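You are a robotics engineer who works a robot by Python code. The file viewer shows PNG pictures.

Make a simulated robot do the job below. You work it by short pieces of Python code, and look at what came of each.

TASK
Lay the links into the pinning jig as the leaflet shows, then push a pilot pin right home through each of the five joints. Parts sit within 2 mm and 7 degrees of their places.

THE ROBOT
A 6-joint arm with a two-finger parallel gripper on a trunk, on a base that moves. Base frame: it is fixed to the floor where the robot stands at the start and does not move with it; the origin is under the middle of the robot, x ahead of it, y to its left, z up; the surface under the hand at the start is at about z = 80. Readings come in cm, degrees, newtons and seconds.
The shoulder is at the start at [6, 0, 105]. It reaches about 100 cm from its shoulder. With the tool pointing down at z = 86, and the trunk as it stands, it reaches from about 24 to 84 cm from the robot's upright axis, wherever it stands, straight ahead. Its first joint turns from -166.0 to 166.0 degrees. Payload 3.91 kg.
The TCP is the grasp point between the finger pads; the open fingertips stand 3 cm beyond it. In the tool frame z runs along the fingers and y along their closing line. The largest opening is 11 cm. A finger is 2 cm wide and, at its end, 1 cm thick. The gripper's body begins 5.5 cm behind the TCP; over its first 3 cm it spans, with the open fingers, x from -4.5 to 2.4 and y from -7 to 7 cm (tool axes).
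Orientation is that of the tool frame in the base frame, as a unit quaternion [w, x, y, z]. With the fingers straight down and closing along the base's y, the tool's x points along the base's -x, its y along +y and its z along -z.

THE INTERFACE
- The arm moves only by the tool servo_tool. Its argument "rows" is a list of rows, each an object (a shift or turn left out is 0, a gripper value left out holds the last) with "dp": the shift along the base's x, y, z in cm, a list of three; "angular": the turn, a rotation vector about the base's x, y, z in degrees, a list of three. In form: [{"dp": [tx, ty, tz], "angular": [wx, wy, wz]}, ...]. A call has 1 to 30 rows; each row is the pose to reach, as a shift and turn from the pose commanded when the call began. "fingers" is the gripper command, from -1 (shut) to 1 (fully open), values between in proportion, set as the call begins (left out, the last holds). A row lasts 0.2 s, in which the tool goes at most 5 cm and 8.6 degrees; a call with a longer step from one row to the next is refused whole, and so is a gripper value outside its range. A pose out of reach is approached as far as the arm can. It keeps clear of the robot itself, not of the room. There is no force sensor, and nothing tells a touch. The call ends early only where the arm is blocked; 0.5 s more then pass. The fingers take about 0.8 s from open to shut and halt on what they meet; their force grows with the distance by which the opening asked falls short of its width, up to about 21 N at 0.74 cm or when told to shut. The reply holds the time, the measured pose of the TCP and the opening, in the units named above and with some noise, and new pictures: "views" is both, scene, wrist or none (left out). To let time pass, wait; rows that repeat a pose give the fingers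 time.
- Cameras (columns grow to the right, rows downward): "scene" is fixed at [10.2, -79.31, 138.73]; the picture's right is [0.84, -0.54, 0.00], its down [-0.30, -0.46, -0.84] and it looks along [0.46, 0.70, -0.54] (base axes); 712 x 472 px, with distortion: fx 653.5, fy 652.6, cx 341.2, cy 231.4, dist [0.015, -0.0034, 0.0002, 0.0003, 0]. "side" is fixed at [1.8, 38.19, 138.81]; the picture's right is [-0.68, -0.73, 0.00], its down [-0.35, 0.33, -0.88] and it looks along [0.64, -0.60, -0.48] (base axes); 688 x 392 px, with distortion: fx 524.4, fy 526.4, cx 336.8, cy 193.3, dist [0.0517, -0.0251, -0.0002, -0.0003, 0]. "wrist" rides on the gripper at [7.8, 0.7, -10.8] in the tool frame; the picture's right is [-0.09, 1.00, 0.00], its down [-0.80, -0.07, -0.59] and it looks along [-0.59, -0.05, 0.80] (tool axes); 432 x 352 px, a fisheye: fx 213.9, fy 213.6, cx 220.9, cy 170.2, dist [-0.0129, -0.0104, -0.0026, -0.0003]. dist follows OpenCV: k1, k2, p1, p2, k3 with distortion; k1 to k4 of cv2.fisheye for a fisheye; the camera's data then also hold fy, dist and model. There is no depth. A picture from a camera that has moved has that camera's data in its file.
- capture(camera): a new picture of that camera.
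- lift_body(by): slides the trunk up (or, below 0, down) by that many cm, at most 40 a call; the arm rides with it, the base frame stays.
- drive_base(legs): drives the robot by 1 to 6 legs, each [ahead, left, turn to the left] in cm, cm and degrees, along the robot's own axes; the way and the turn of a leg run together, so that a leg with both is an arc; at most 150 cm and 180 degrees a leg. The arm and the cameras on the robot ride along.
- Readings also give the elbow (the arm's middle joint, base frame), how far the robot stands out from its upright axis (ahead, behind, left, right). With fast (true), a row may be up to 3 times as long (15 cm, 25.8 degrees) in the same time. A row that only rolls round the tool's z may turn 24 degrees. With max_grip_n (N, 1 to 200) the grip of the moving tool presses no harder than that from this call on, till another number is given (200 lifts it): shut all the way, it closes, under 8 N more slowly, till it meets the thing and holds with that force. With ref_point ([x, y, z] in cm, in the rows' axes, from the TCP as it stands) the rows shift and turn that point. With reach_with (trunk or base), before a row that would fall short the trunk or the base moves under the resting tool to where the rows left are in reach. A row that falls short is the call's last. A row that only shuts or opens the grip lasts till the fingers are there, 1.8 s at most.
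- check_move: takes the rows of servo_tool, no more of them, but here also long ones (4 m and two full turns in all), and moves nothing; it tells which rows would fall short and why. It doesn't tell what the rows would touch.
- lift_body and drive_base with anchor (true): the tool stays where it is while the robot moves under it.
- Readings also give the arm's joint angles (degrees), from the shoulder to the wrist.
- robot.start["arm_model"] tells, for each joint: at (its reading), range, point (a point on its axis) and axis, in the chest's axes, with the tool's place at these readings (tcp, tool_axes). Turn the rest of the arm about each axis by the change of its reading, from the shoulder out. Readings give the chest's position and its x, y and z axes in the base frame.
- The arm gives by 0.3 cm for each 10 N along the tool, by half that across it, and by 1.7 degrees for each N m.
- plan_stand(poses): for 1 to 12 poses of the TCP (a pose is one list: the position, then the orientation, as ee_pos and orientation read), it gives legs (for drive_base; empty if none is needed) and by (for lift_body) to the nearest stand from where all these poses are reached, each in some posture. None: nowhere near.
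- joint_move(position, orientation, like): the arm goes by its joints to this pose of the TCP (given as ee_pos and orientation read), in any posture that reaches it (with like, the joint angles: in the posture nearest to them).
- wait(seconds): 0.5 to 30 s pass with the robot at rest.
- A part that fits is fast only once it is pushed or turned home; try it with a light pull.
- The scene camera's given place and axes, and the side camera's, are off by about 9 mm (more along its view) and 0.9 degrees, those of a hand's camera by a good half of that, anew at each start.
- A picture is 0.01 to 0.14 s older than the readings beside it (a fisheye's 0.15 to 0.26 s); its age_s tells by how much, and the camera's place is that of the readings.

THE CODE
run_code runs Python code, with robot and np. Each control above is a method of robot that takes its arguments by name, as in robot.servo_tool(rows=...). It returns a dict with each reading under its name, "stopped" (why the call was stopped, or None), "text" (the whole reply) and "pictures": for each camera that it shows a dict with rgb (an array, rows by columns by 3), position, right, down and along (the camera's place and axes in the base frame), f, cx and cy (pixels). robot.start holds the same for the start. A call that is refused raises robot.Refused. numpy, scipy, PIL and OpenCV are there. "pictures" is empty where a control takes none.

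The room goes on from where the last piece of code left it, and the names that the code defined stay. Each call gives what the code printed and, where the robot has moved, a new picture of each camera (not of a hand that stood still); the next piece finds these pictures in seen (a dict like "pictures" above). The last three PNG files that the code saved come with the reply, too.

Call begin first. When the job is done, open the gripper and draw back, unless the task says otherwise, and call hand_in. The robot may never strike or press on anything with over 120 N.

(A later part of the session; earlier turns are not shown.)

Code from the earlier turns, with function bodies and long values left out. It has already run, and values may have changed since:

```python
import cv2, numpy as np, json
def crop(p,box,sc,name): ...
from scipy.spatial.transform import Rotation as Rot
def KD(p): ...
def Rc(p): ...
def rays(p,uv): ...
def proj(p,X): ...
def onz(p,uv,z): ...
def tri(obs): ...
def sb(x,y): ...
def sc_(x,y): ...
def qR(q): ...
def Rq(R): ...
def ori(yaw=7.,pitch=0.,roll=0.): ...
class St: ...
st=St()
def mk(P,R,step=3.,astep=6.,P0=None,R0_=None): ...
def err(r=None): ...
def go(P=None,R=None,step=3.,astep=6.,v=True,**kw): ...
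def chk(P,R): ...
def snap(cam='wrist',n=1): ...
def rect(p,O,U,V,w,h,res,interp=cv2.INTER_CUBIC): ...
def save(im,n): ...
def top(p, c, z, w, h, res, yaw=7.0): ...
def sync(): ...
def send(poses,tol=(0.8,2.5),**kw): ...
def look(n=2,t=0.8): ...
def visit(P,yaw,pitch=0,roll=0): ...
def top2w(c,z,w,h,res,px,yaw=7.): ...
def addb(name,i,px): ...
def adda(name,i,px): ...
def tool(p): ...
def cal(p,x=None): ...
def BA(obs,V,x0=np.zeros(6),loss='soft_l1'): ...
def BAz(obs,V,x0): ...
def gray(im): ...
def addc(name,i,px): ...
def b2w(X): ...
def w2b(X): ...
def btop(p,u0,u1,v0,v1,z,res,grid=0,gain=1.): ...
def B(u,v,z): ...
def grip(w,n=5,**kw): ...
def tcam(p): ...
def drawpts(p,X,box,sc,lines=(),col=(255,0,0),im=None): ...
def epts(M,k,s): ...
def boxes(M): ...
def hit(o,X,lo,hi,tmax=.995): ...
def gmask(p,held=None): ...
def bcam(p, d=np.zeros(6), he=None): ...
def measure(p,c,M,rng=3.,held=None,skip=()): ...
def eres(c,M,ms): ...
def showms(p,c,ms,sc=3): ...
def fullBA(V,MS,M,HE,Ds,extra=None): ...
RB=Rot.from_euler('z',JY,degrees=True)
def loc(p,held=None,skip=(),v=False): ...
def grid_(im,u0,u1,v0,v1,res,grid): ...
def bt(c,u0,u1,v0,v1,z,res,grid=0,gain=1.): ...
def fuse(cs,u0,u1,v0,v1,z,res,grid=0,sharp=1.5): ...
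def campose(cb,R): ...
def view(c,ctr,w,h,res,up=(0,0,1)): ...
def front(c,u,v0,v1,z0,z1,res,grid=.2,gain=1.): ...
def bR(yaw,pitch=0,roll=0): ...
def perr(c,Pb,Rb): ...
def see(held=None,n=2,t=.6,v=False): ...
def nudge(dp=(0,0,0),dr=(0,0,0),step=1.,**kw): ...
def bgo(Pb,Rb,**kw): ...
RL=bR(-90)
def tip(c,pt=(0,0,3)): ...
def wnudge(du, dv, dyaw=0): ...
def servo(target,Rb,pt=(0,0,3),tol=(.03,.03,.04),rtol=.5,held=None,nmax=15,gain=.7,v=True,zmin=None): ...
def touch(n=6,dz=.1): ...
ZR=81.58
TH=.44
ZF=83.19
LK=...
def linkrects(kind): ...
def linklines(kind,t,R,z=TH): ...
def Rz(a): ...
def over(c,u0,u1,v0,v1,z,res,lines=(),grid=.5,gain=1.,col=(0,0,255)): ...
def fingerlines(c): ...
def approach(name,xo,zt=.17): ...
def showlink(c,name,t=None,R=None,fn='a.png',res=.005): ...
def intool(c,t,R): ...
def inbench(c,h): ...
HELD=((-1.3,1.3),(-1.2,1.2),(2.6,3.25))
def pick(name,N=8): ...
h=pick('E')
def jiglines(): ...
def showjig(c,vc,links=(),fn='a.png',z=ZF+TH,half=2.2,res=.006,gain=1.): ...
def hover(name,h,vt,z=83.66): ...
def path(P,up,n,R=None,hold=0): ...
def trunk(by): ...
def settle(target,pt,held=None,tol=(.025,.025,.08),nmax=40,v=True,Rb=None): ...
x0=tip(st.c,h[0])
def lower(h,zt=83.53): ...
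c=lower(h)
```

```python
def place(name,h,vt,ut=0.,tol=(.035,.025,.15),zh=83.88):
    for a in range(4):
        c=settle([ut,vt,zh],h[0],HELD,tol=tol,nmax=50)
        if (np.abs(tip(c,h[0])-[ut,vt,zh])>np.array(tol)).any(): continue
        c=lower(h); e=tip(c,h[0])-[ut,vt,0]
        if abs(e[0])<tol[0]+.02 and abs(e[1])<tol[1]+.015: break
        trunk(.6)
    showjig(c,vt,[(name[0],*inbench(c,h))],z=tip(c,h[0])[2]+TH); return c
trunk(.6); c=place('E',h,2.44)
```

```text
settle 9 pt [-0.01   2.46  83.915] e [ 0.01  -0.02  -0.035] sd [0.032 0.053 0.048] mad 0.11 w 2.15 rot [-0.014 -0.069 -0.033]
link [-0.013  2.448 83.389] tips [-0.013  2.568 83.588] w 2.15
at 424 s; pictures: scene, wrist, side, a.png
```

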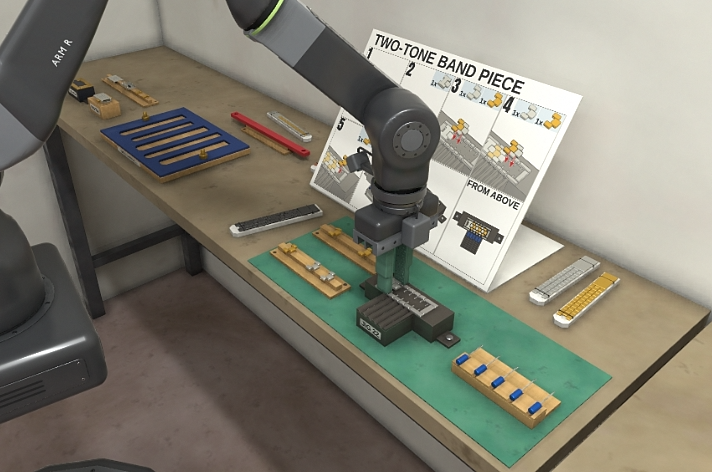

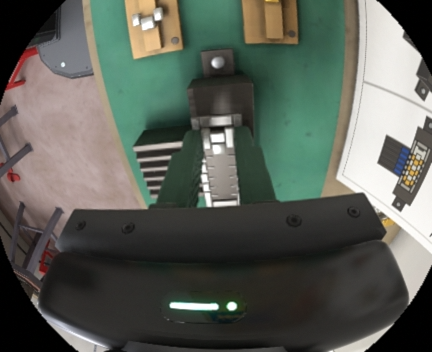

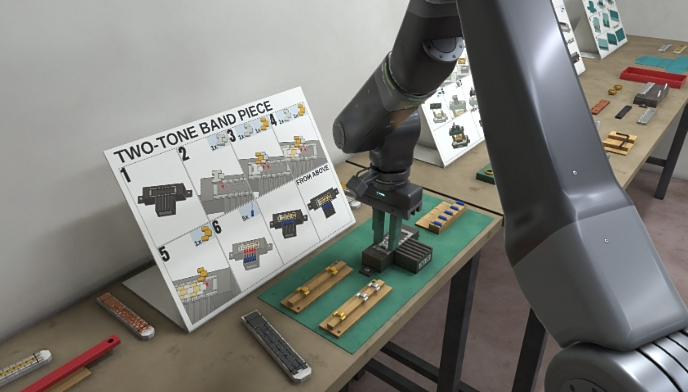

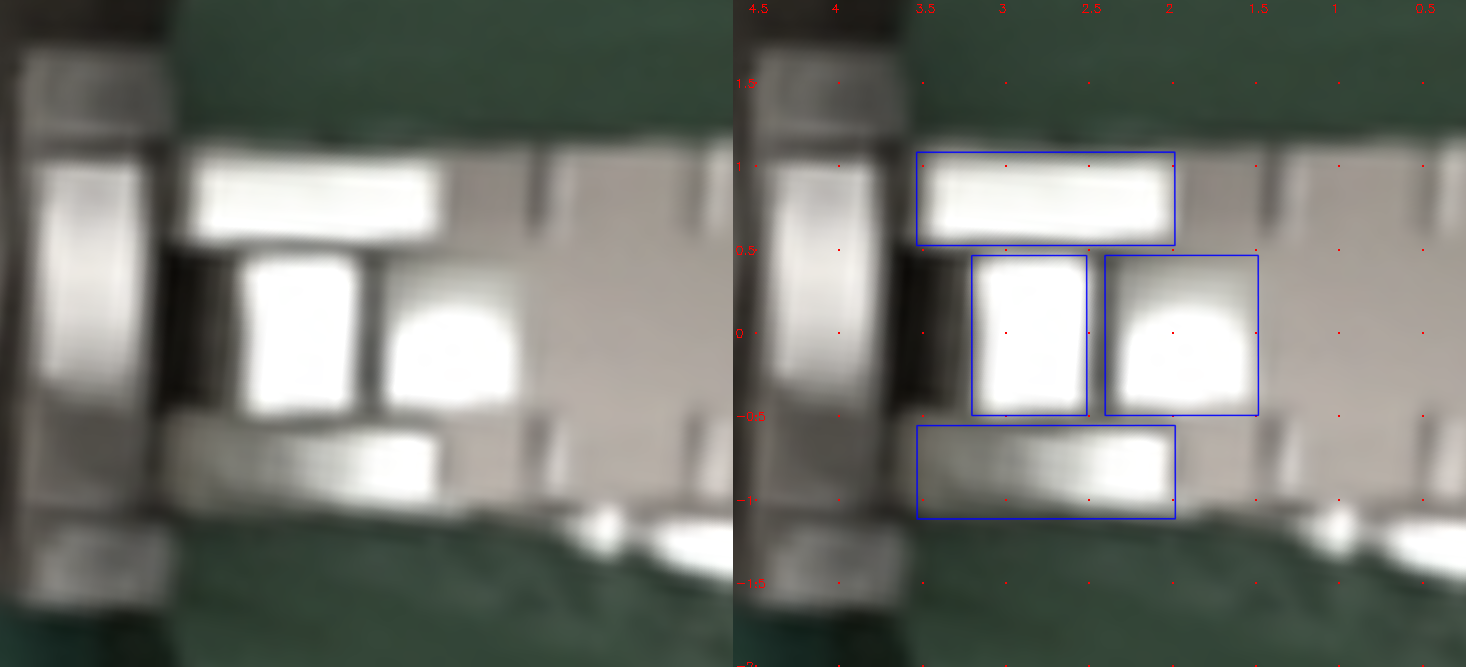

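```python
def lastbit(h,zt=83.51):
    for k in range(3):
        d=zt-tip(st.c)[2]
        if d>-.04: break
        trunk(d); c=see(HELD,n=1); print('link',tip(c,h[0]),'tips',tip(c))
def release():
    grip(2.9,n=6); c=see(n=3); print('open',st.r['width'],tip(c)); trunk(1.0); return c
def survey(vc,laid,yaws=(-90,0,90),half=2.2,res=.008):
    cs=[]
    for y in yaws:
        off=Rz(y)@np.array([3.,0,0])
        bgo([*w2b(st.P)[:2],max(88,st.P[2])],Rot.from_matrix((RB.inv()*st.R).as_matrix())); bgo([off[0],vc+off[1],87.6],bR(y)); cs.append(see(n=3))
    L=[]
    for kind,v in laid: L+=linklines(kind,[0,v,ZF],np.eye(3))
    box=(-1.9,1.9,vc-half,vc+half)
    save(np.vstack([np.hstack([bt(c,*box,ZF+TH,res) for c in cs]),np.hstack([over(c,*box,ZF+TH,res,L) for c in cs])]),'b.png')
    return cs
lastbit(h); c=release(); showjig(c,2.44,[('E',[0,2.44,ZF],np.eye(3))])
nudge((0,0,1.5)); grip(6)
cs=survey(2.4,[('E',2.44)])
```

```text
link [-0.02   2.436 83.299] tips [-0.02   2.556 83.499]
open 2.89 [-0.027  2.539 83.516]
at 441 s; pictures: scene, wrist, side, a.png, b.png
```

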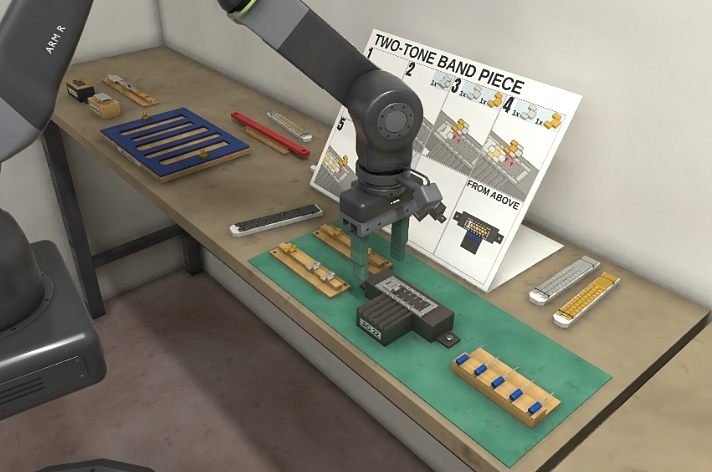

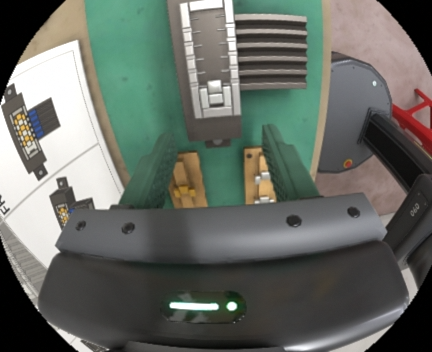

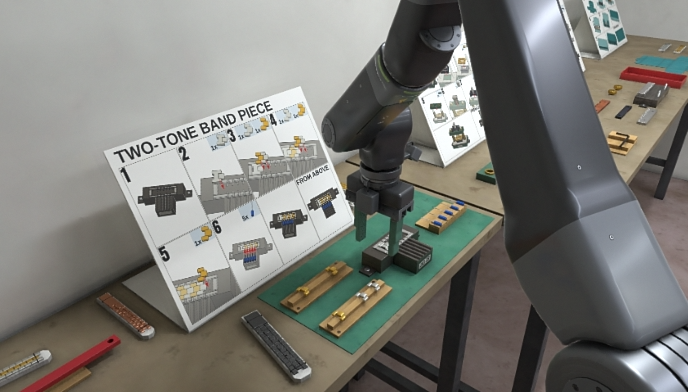

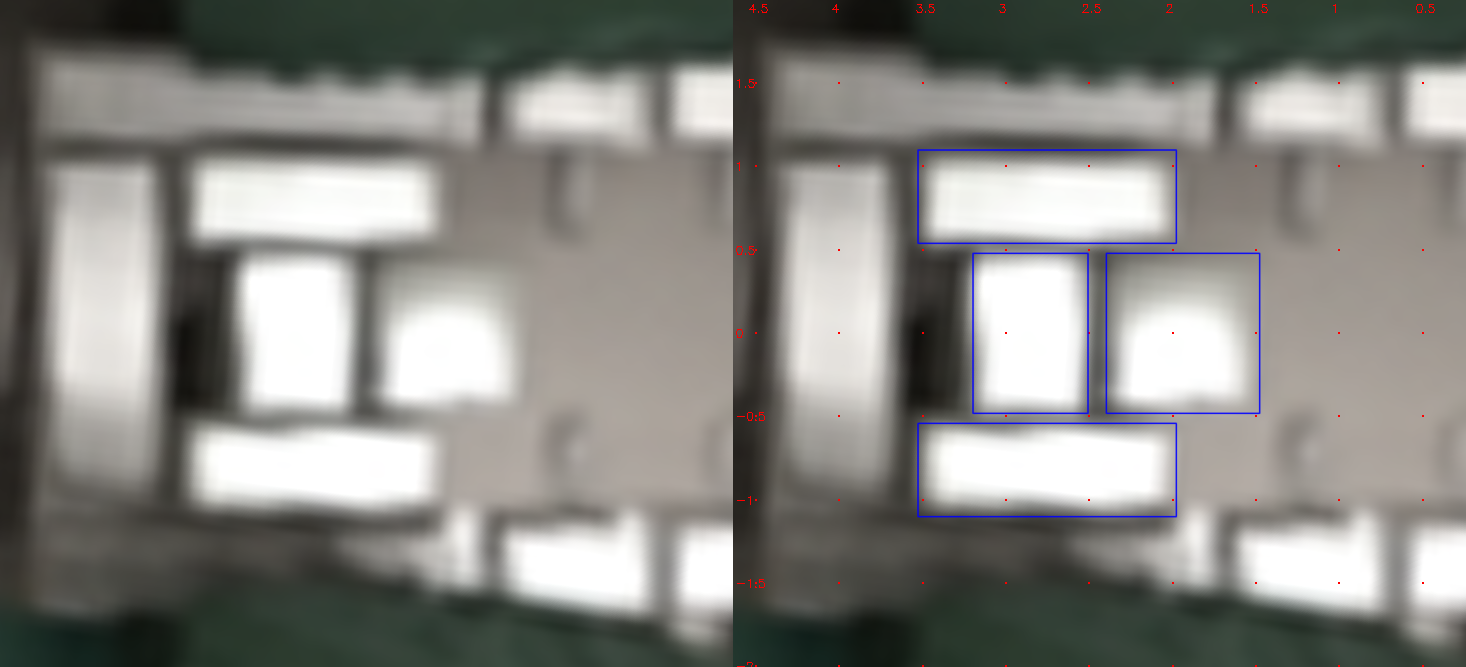

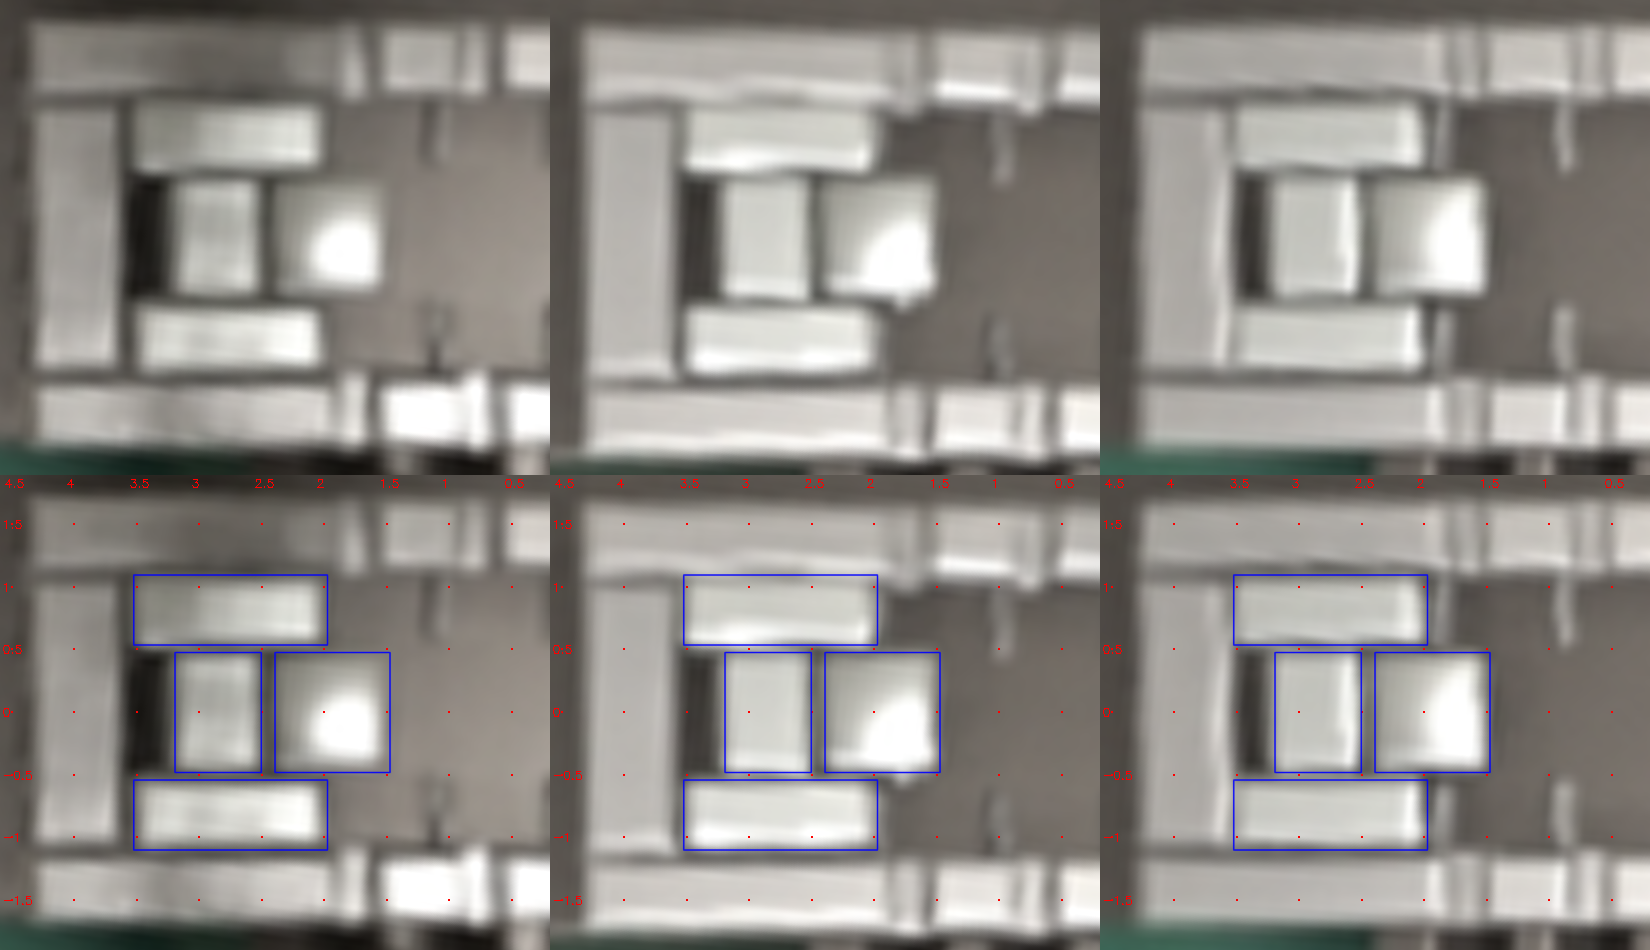

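```python
def approach(name,xo,zt=.19):
    u,v,a=LK[name]; R=bR(-90+a); t=np.array([u,v,0])+Rz(a)@[0,-xo,0]
    bgo([*w2b(st.P)[:2],89],R); bgo([t[0],t[1],89],R); grip(3.0); bgo([t[0],t[1],85.7],R)
    c=servo([t[0],t[1],82.6],R,tol=(.12,.12,.2),rtol=.45)
    nudge((0,0,ZR+zt-tip(c)[2]+.05),step=.5)
    c=settle([t[0],t[1],ZR+zt],(0,0,3),tol=(.06,.05,.1),Rb=R)
    for k in range(5):
        d=ZR+zt-tip(st.c)[2]
        if abs(d)<.03: break
        trunk(d); see(n=1)
    c=see(n=3); print('tips',tip(c),'want',t); return c
def pick(name,N=8):
    u,v,a=LK[name]; c0=st.c; i0=showlink(c0,name,fn=None,res=.007)
    grip(0,n=9,max_grip_n=N); c=see(HELD,n=3); print('closed',st.r['width'],tip(c),tip(c)-tip(c0))
    h=intool(c0,[u,v,ZR],Rz(a)); h[0][1]=0; h=(h[0],np.array([[0,1.,0],[1,0,0],[0,0,-1]])); print('in tool',h[0])
    trunk(.8); nudge((0,0,2),step=1); c=see(HELD,n=3); print('lifted',st.r['width'],tip(c))
    i2=showlink(c,name,*inbench(c,h),fn=None,res=.007); save(np.vstack([i0,i2]),'a.png')
    return h
HELD=((-.6,1.3),(-1.2,1.2),(2.6,3.25))
c=approach('G1',.55); showlink(c,'G1');
```

```text
servo 1 pt [ 4.281 12.475 82.627] e [ 0.049  0.025 -0.027] rot [-0.365 -0.315  0.019] mad 0.10 w 2.99
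settle 9 pt [ 4.298 12.501 81.75 ] e [ 0.032 -0.001  0.02 ] sd [0.083 0.041 0.037] mad 0.09 w 2.99 rot [-0.384 -0.304  0.016]
tips [ 4.298 12.5   81.75 ] want [ 4.33 12.5   0.  ]
at 468 s; pictures: scene, wrist, side, a.png
```

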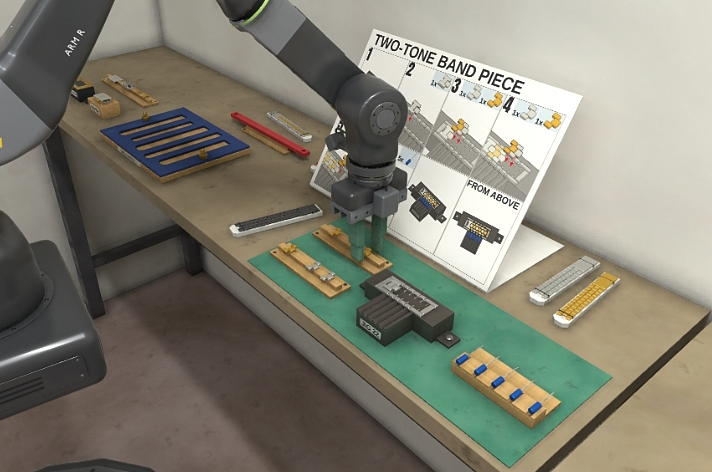

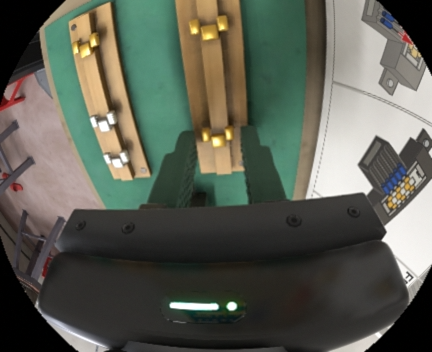

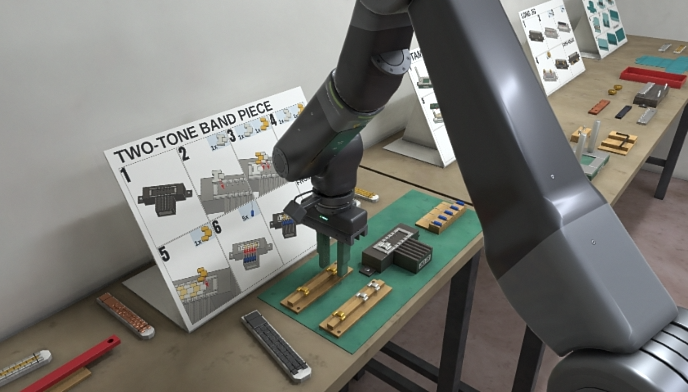

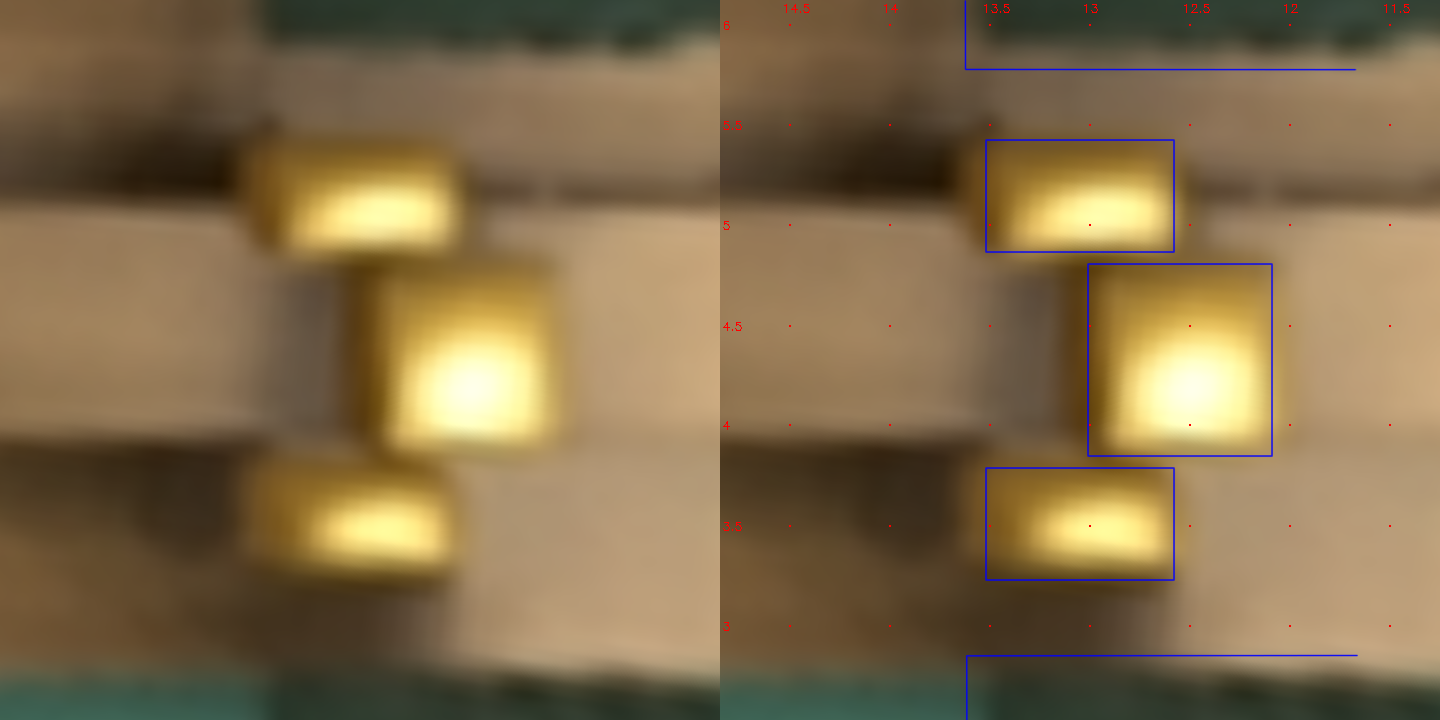

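```python
h=pick('G1')
```

```text
closed 2.2 [ 4.301 12.581 81.779] [0.003 0.08  0.029]
in tool [0.549 0.    3.173]
lifted 2.2 [ 4.266 12.533 84.452]
at 473 s; pictures: scene, wrist, side, a.png
```

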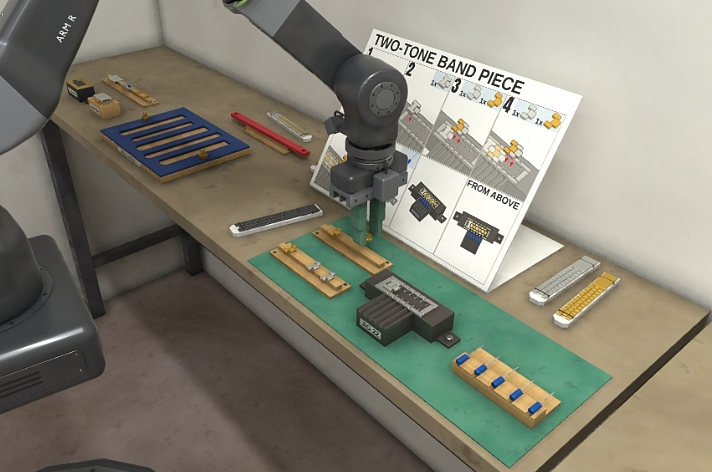

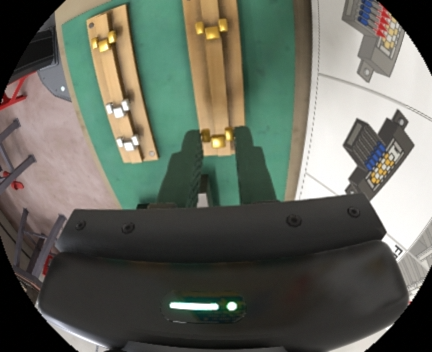

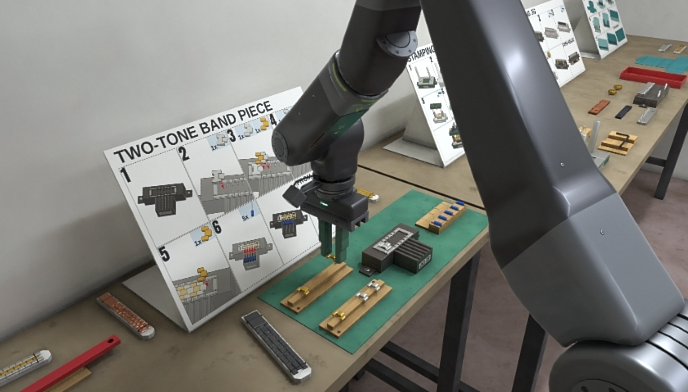

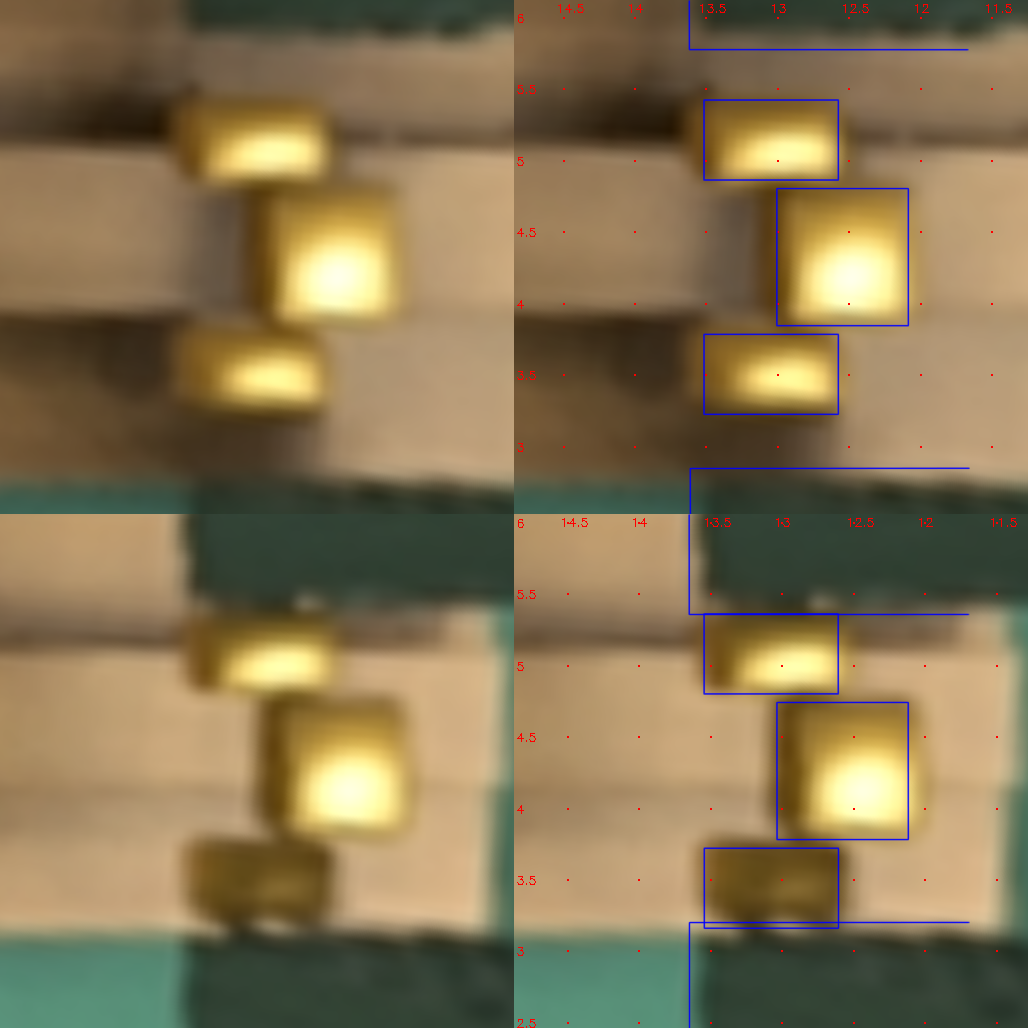

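```python
def regshift(ca,ta,cb,tb,kind='G',res=.01):
    # shift (du,dv) of the link in picture b against where it is in picture a
    A=bt(ca,ta[0]-1.6,ta[0]+1.6,ta[1]-1.6,ta[1]+1.6,ta[2]+TH,res).astype(np.float32); Bm=bt(cb,tb[0]-1.6,tb[0]+1.6,tb[1]-1.6,tb[1]+1.6,tb[2]+TH,res).astype(np.float32)
    y0,y1,x0,x1=int(1.05/res),int(2.15/res),int(1.5/res),int(2.55/res); m=25
    r=cv2.matchTemplate(Bm[y0-m:y1+m,x0-m:x1+m],A[y0:y1,x0:x1],cv2.TM_CCOEFF_NORMED); j=np.unravel_index(r.argmax(),r.shape)
    return -(j[0]-m)*res,-(j[1]-m)*res,float(r.max())
print(regshift(c,[4.33,13.05,ZR],st.c,inbench(st.c,h)[0]))
h[0][:]=[.47,0,3.2]; print(regshift(c,[4.33,13.05,ZR],st.c,inbench(st.c,h)[0]))
def carry(h,vt):
    bgo([*w2b(st.P)[:2],89],RL); bgo([0,vt-h[0][0],89],RL,step=2); bgo([0,vt-h[0][0],87.5],RL,step=1)
    servo([0,vt,84.15],RL,pt=h[0],held=HELD,tol=(.12,.12,.15),rtol=.45)
carry(h,1.44); c=place('G1',h,1.44)
```

```text
(np.float64(0.0), np.float64(-0.11), 0.9821268320083618)
(np.float64(0.0), np.float64(-0.04), 0.9829180836677551)
servo 1 pt [-0.019  1.436 84.203] e [ 0.019  0.004 -0.053] rot [-0.119  0.105  0.028] mad 0.15 w 2.2
settle 1 pt [-0.003  1.42  83.872] e [0.003 0.02  0.008] sd [0.008 0.008 0.166] mad 0.14 w 2.2 rot [-0.083  0.032  0.016]
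link [ 0.02   1.423 83.335] tips [ 0.02   0.952 83.534] w 2.2
at 481 s; pictures: scene, wrist, side, a.png
```

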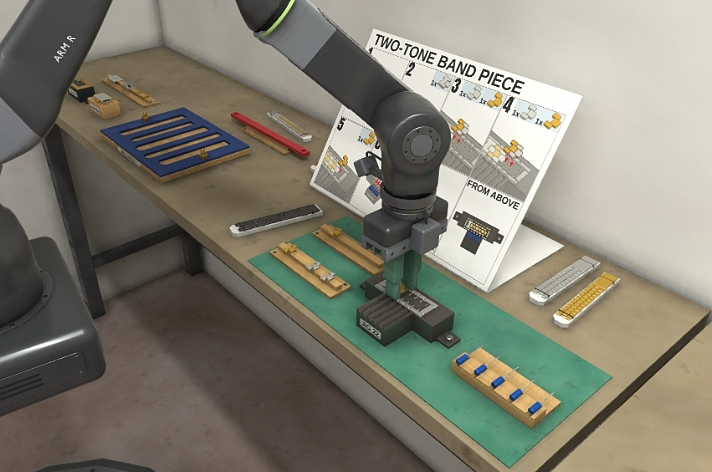

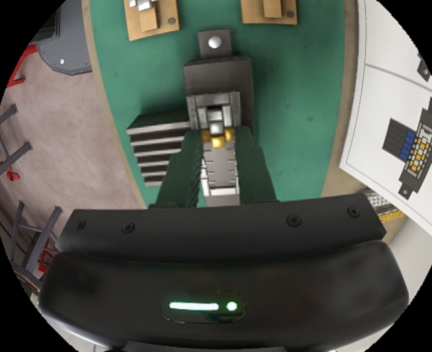

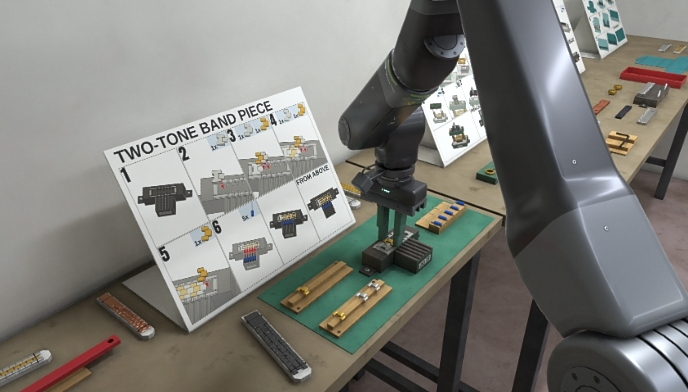

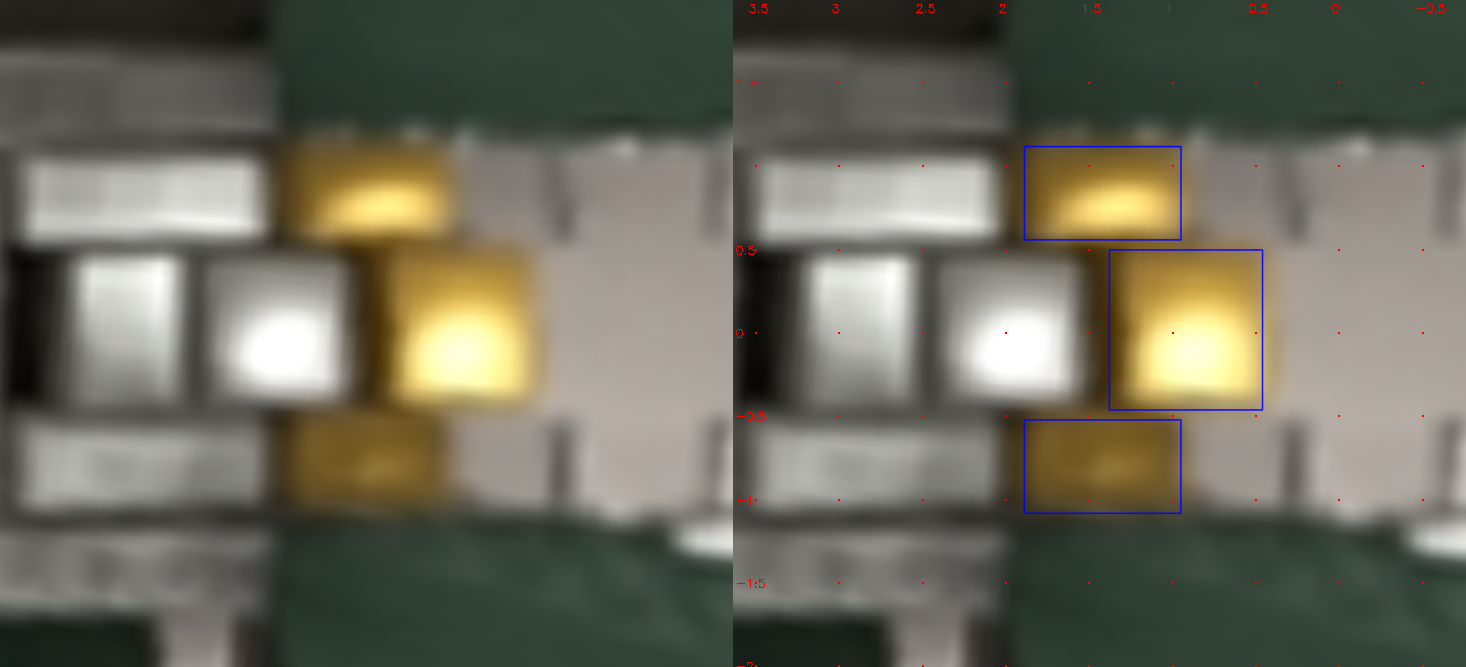

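```python
h[0][0]=.44; trunk(.6); c=place('G1',h,1.445)
e=tip(c,h[0])-[0,1.445,0]
if abs(e[0])<.055 and abs(e[1])<.04 and tip(c)[2]<83.65:
    lastbit(h); c=release(); showjig(c,1.9,[('E',[0,2.44,ZF],np.eye(3)),('G',[0,1.44,ZF],np.eye(3))])
    nudge((0,0,1.5)); grip(6); cs=survey(1.8,[('E',2.44),('G',1.44)])
```

```text
settle 11 pt [-0.028  1.465 83.794] e [ 0.028 -0.02   0.086] sd [0.033 0.079 0.043] mad 0.11 w 2.2 rot [-0.107  0.01   0.011]
link [-0.037  1.457 83.364] tips [-0.037  1.016 83.563] w 2.2
link [-0.002  1.471 83.355] tips [-0.002  1.031 83.554]
link [-0.009  1.452 83.344] tips [-0.009  1.011 83.543]
open 2.87 [ 0.006  1.012 83.493]
at 515 s; pictures: scene, wrist, side, a.png, b.png
```

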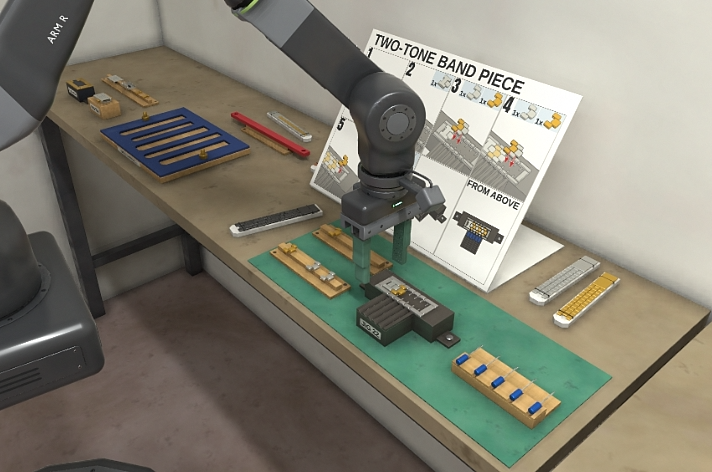

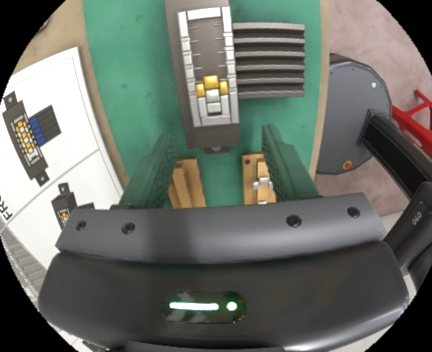

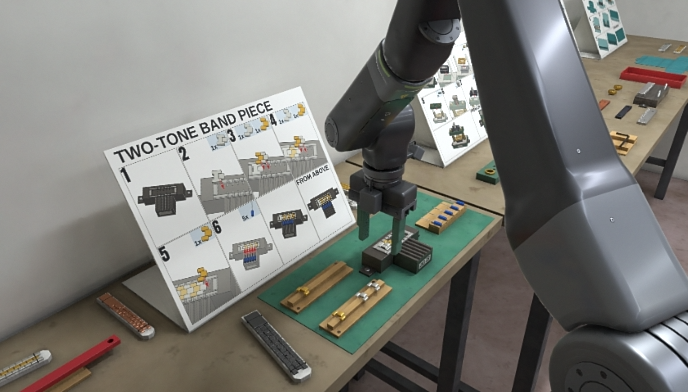

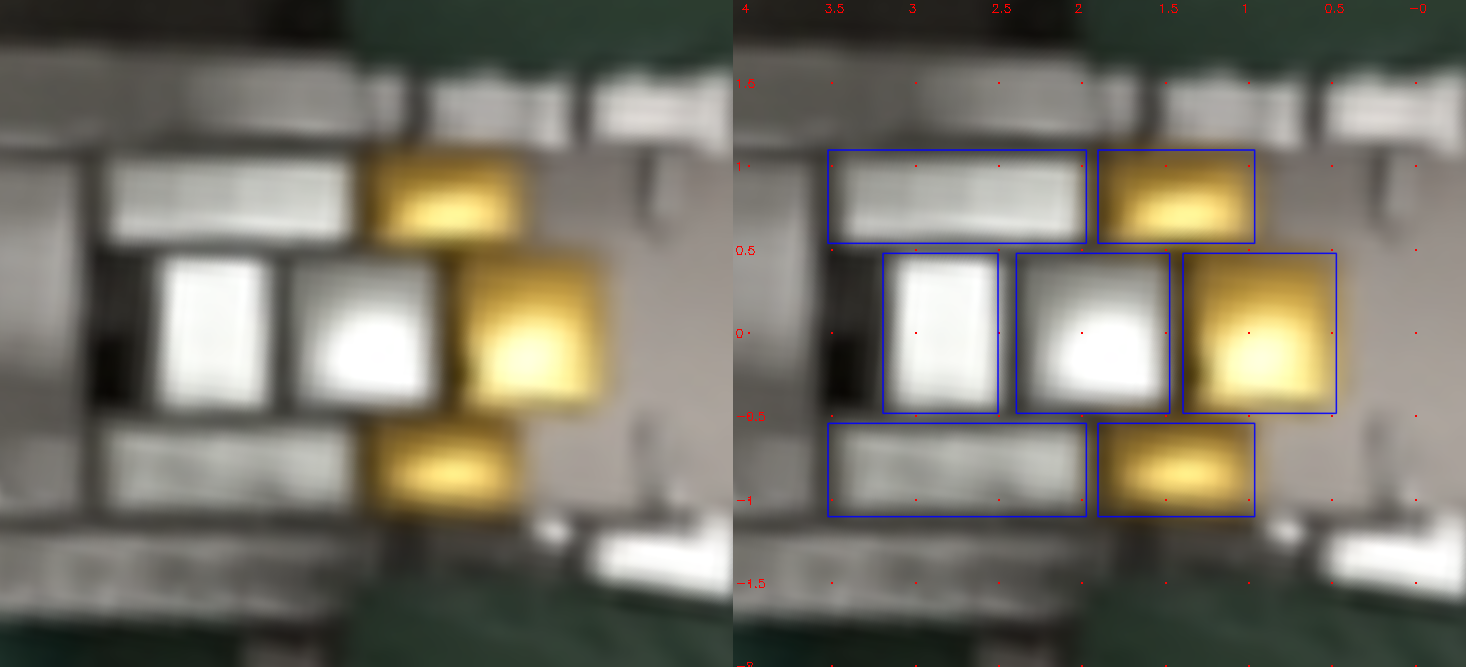

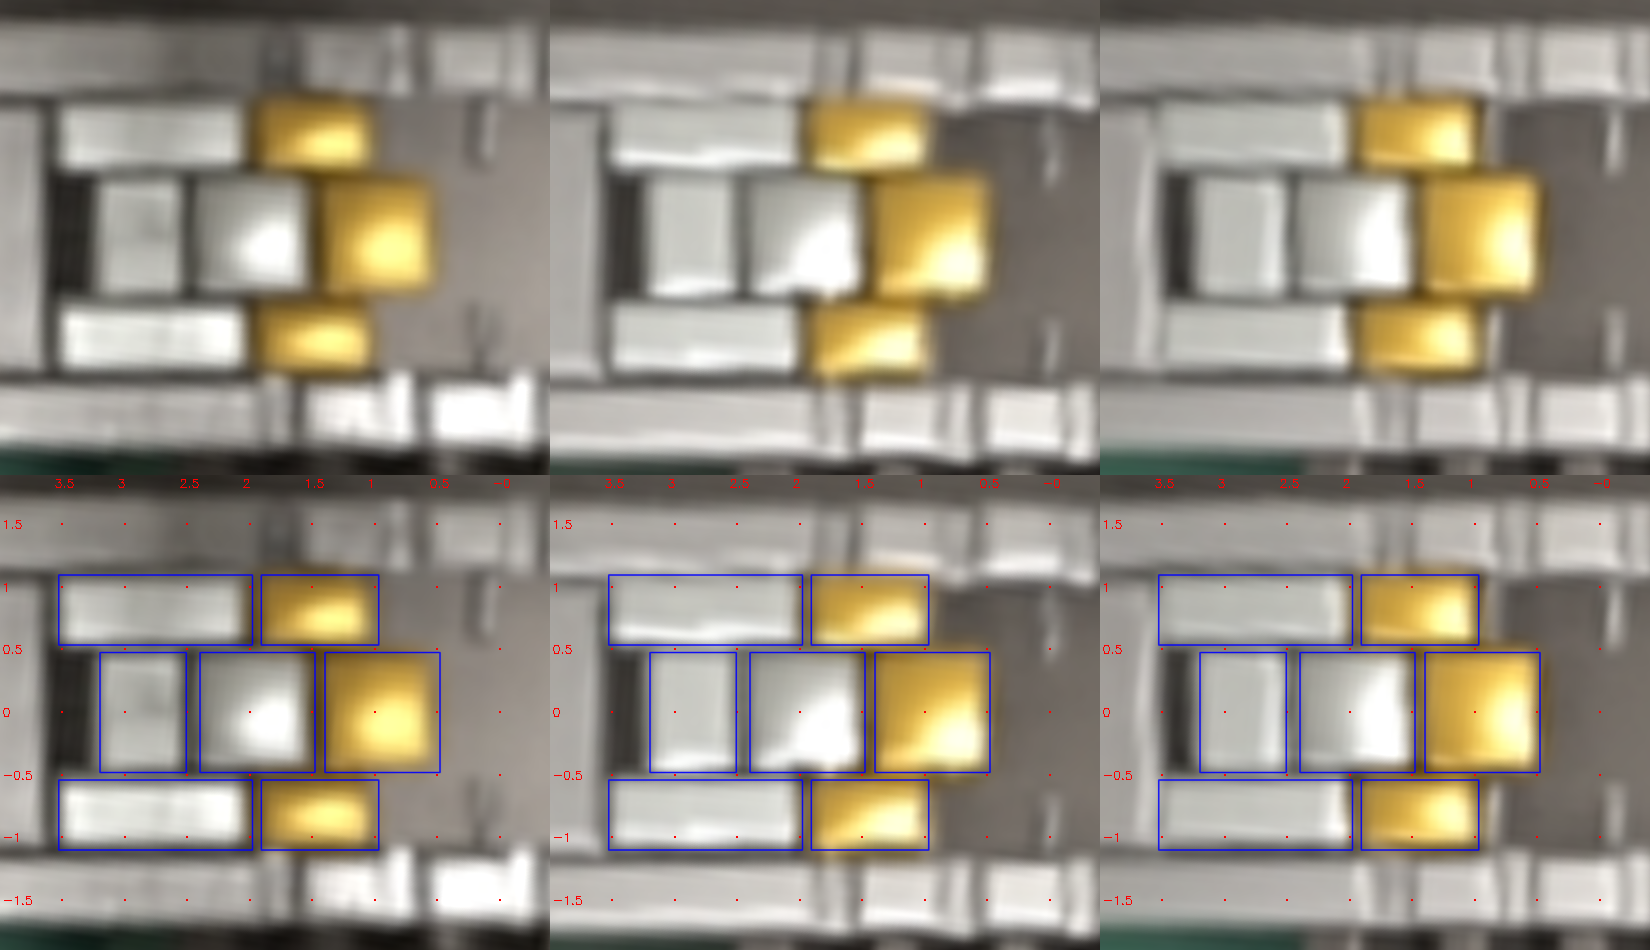

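```python
def pick(name,N=8):
    u,v,a=LK[name]; c0=st.c; i0=showlink(c0,name,fn=None,res=.007)
    grip(0,n=9,max_grip_n=N); c=see(HELD,n=3); print('closed',st.r['width'],tip(c),tip(c)-tip(c0))
    h=intool(c,[u,v,ZR],Rz(a)); h[0][1]=0; h=(h[0],np.array([[0,1.,0],[1,0,0],[0,0,-1]])); print('in tool',h[0])
    trunk(.8); nudge((0,0,2),step=1); c=see(HELD,n=3); print('lifted',st.r['width'],tip(c))
    sh=regshift(c0,[u,v,ZR],c,inbench(c,h)[0]); print('shift',sh)
    if sh[2]>.9: h[0][0]+=sh[1]*.8
    print('in tool',h[0])
    i2=showlink(c,name,*inbench(c,h),fn=None,res=.007); save(np.vstack([i0,i2]),'a.png')
    return h
c=approach('S2',.62); h=pick('S2')
```

```text
servo 1 pt [-3.995 11.286 82.589] e [-0.015  0.024  0.011] rot [-0.139 -0.046 -0.086] mad 0.13 w 3.08
settle 2 pt [-4.042 11.313 81.771] e [ 0.032 -0.003 -0.001] sd [0.027 0.101 0.022] mad 0.13 w 3.08 rot [-0.172 -0.081 -0.1  ]
tips [-4.069 11.293 81.782] want [-4.01 11.31  0.  ]
closed 2.19 [-3.984 11.285 81.798] [ 0.086 -0.007  0.016]
in tool [0.643 0.    3.222]
lifted 2.19 [-4.028 11.298 84.507]
shift (np.float64(0.02), np.float64(-0.08), 0.9706364870071411)
in tool [0.579 0.    3.222]
at 539 s; pictures: scene, wrist, side, a.png
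```

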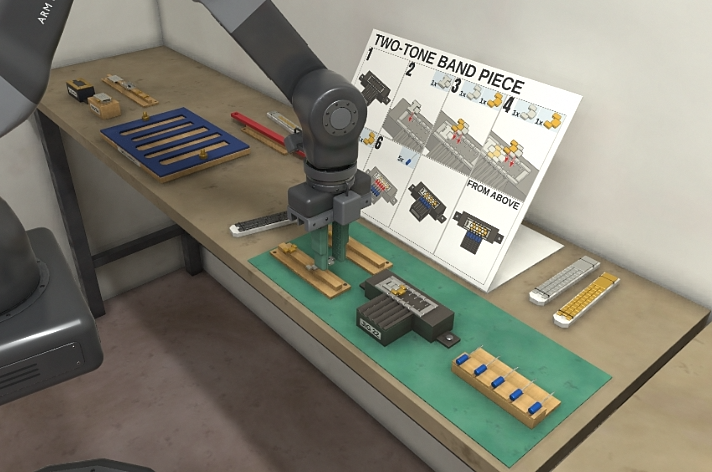

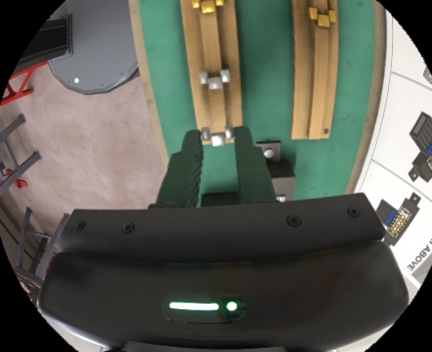

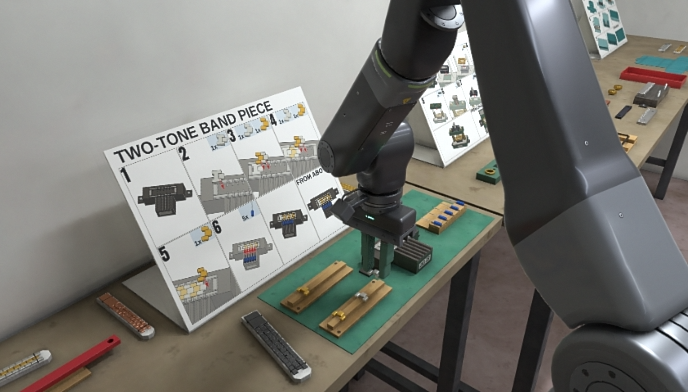

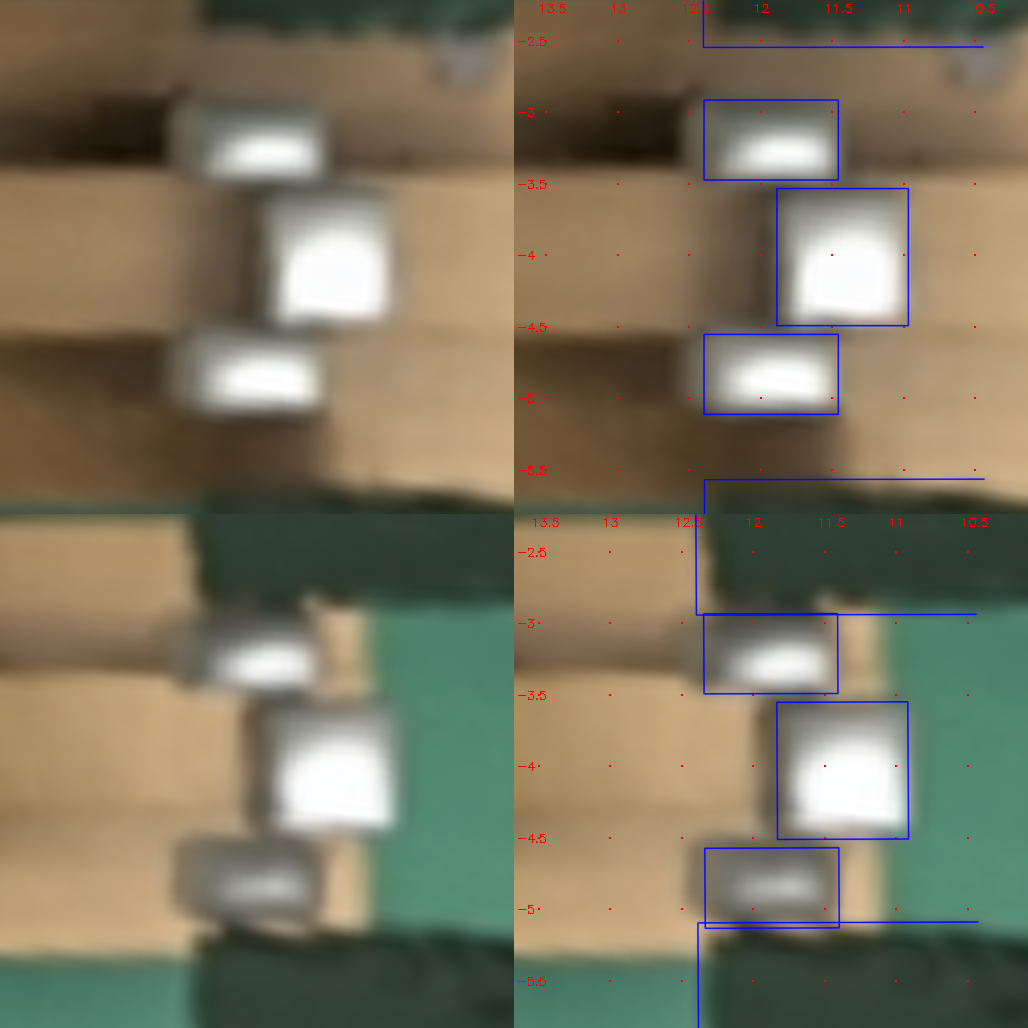

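```python
def inspect(name,h,fn='a.png'):
    bgo([*w2b(st.P)[:2],88],RL); bgo([0,15,88],RL); c=see(HELD,n=5)
    q=tcam(c); q['w']=c['w']
    # express the picture in a frame tied to the tool: u = tool y, v = tool x, z = -tool z
    A=np.array([[0,1.,0],[1,0,0],[0,0,-1]])
    for k in ('position','right','down','along'): q[k]=A@q[k]
    q['tP']=np.zeros(3);q['tR']=A
    showlink(q,name,*inbench(q,h),fn=fn,res=.0045); return q
q=inspect('S2',h)
```

```text
at 541 s; pictures: scene, wrist, side, a.png
```

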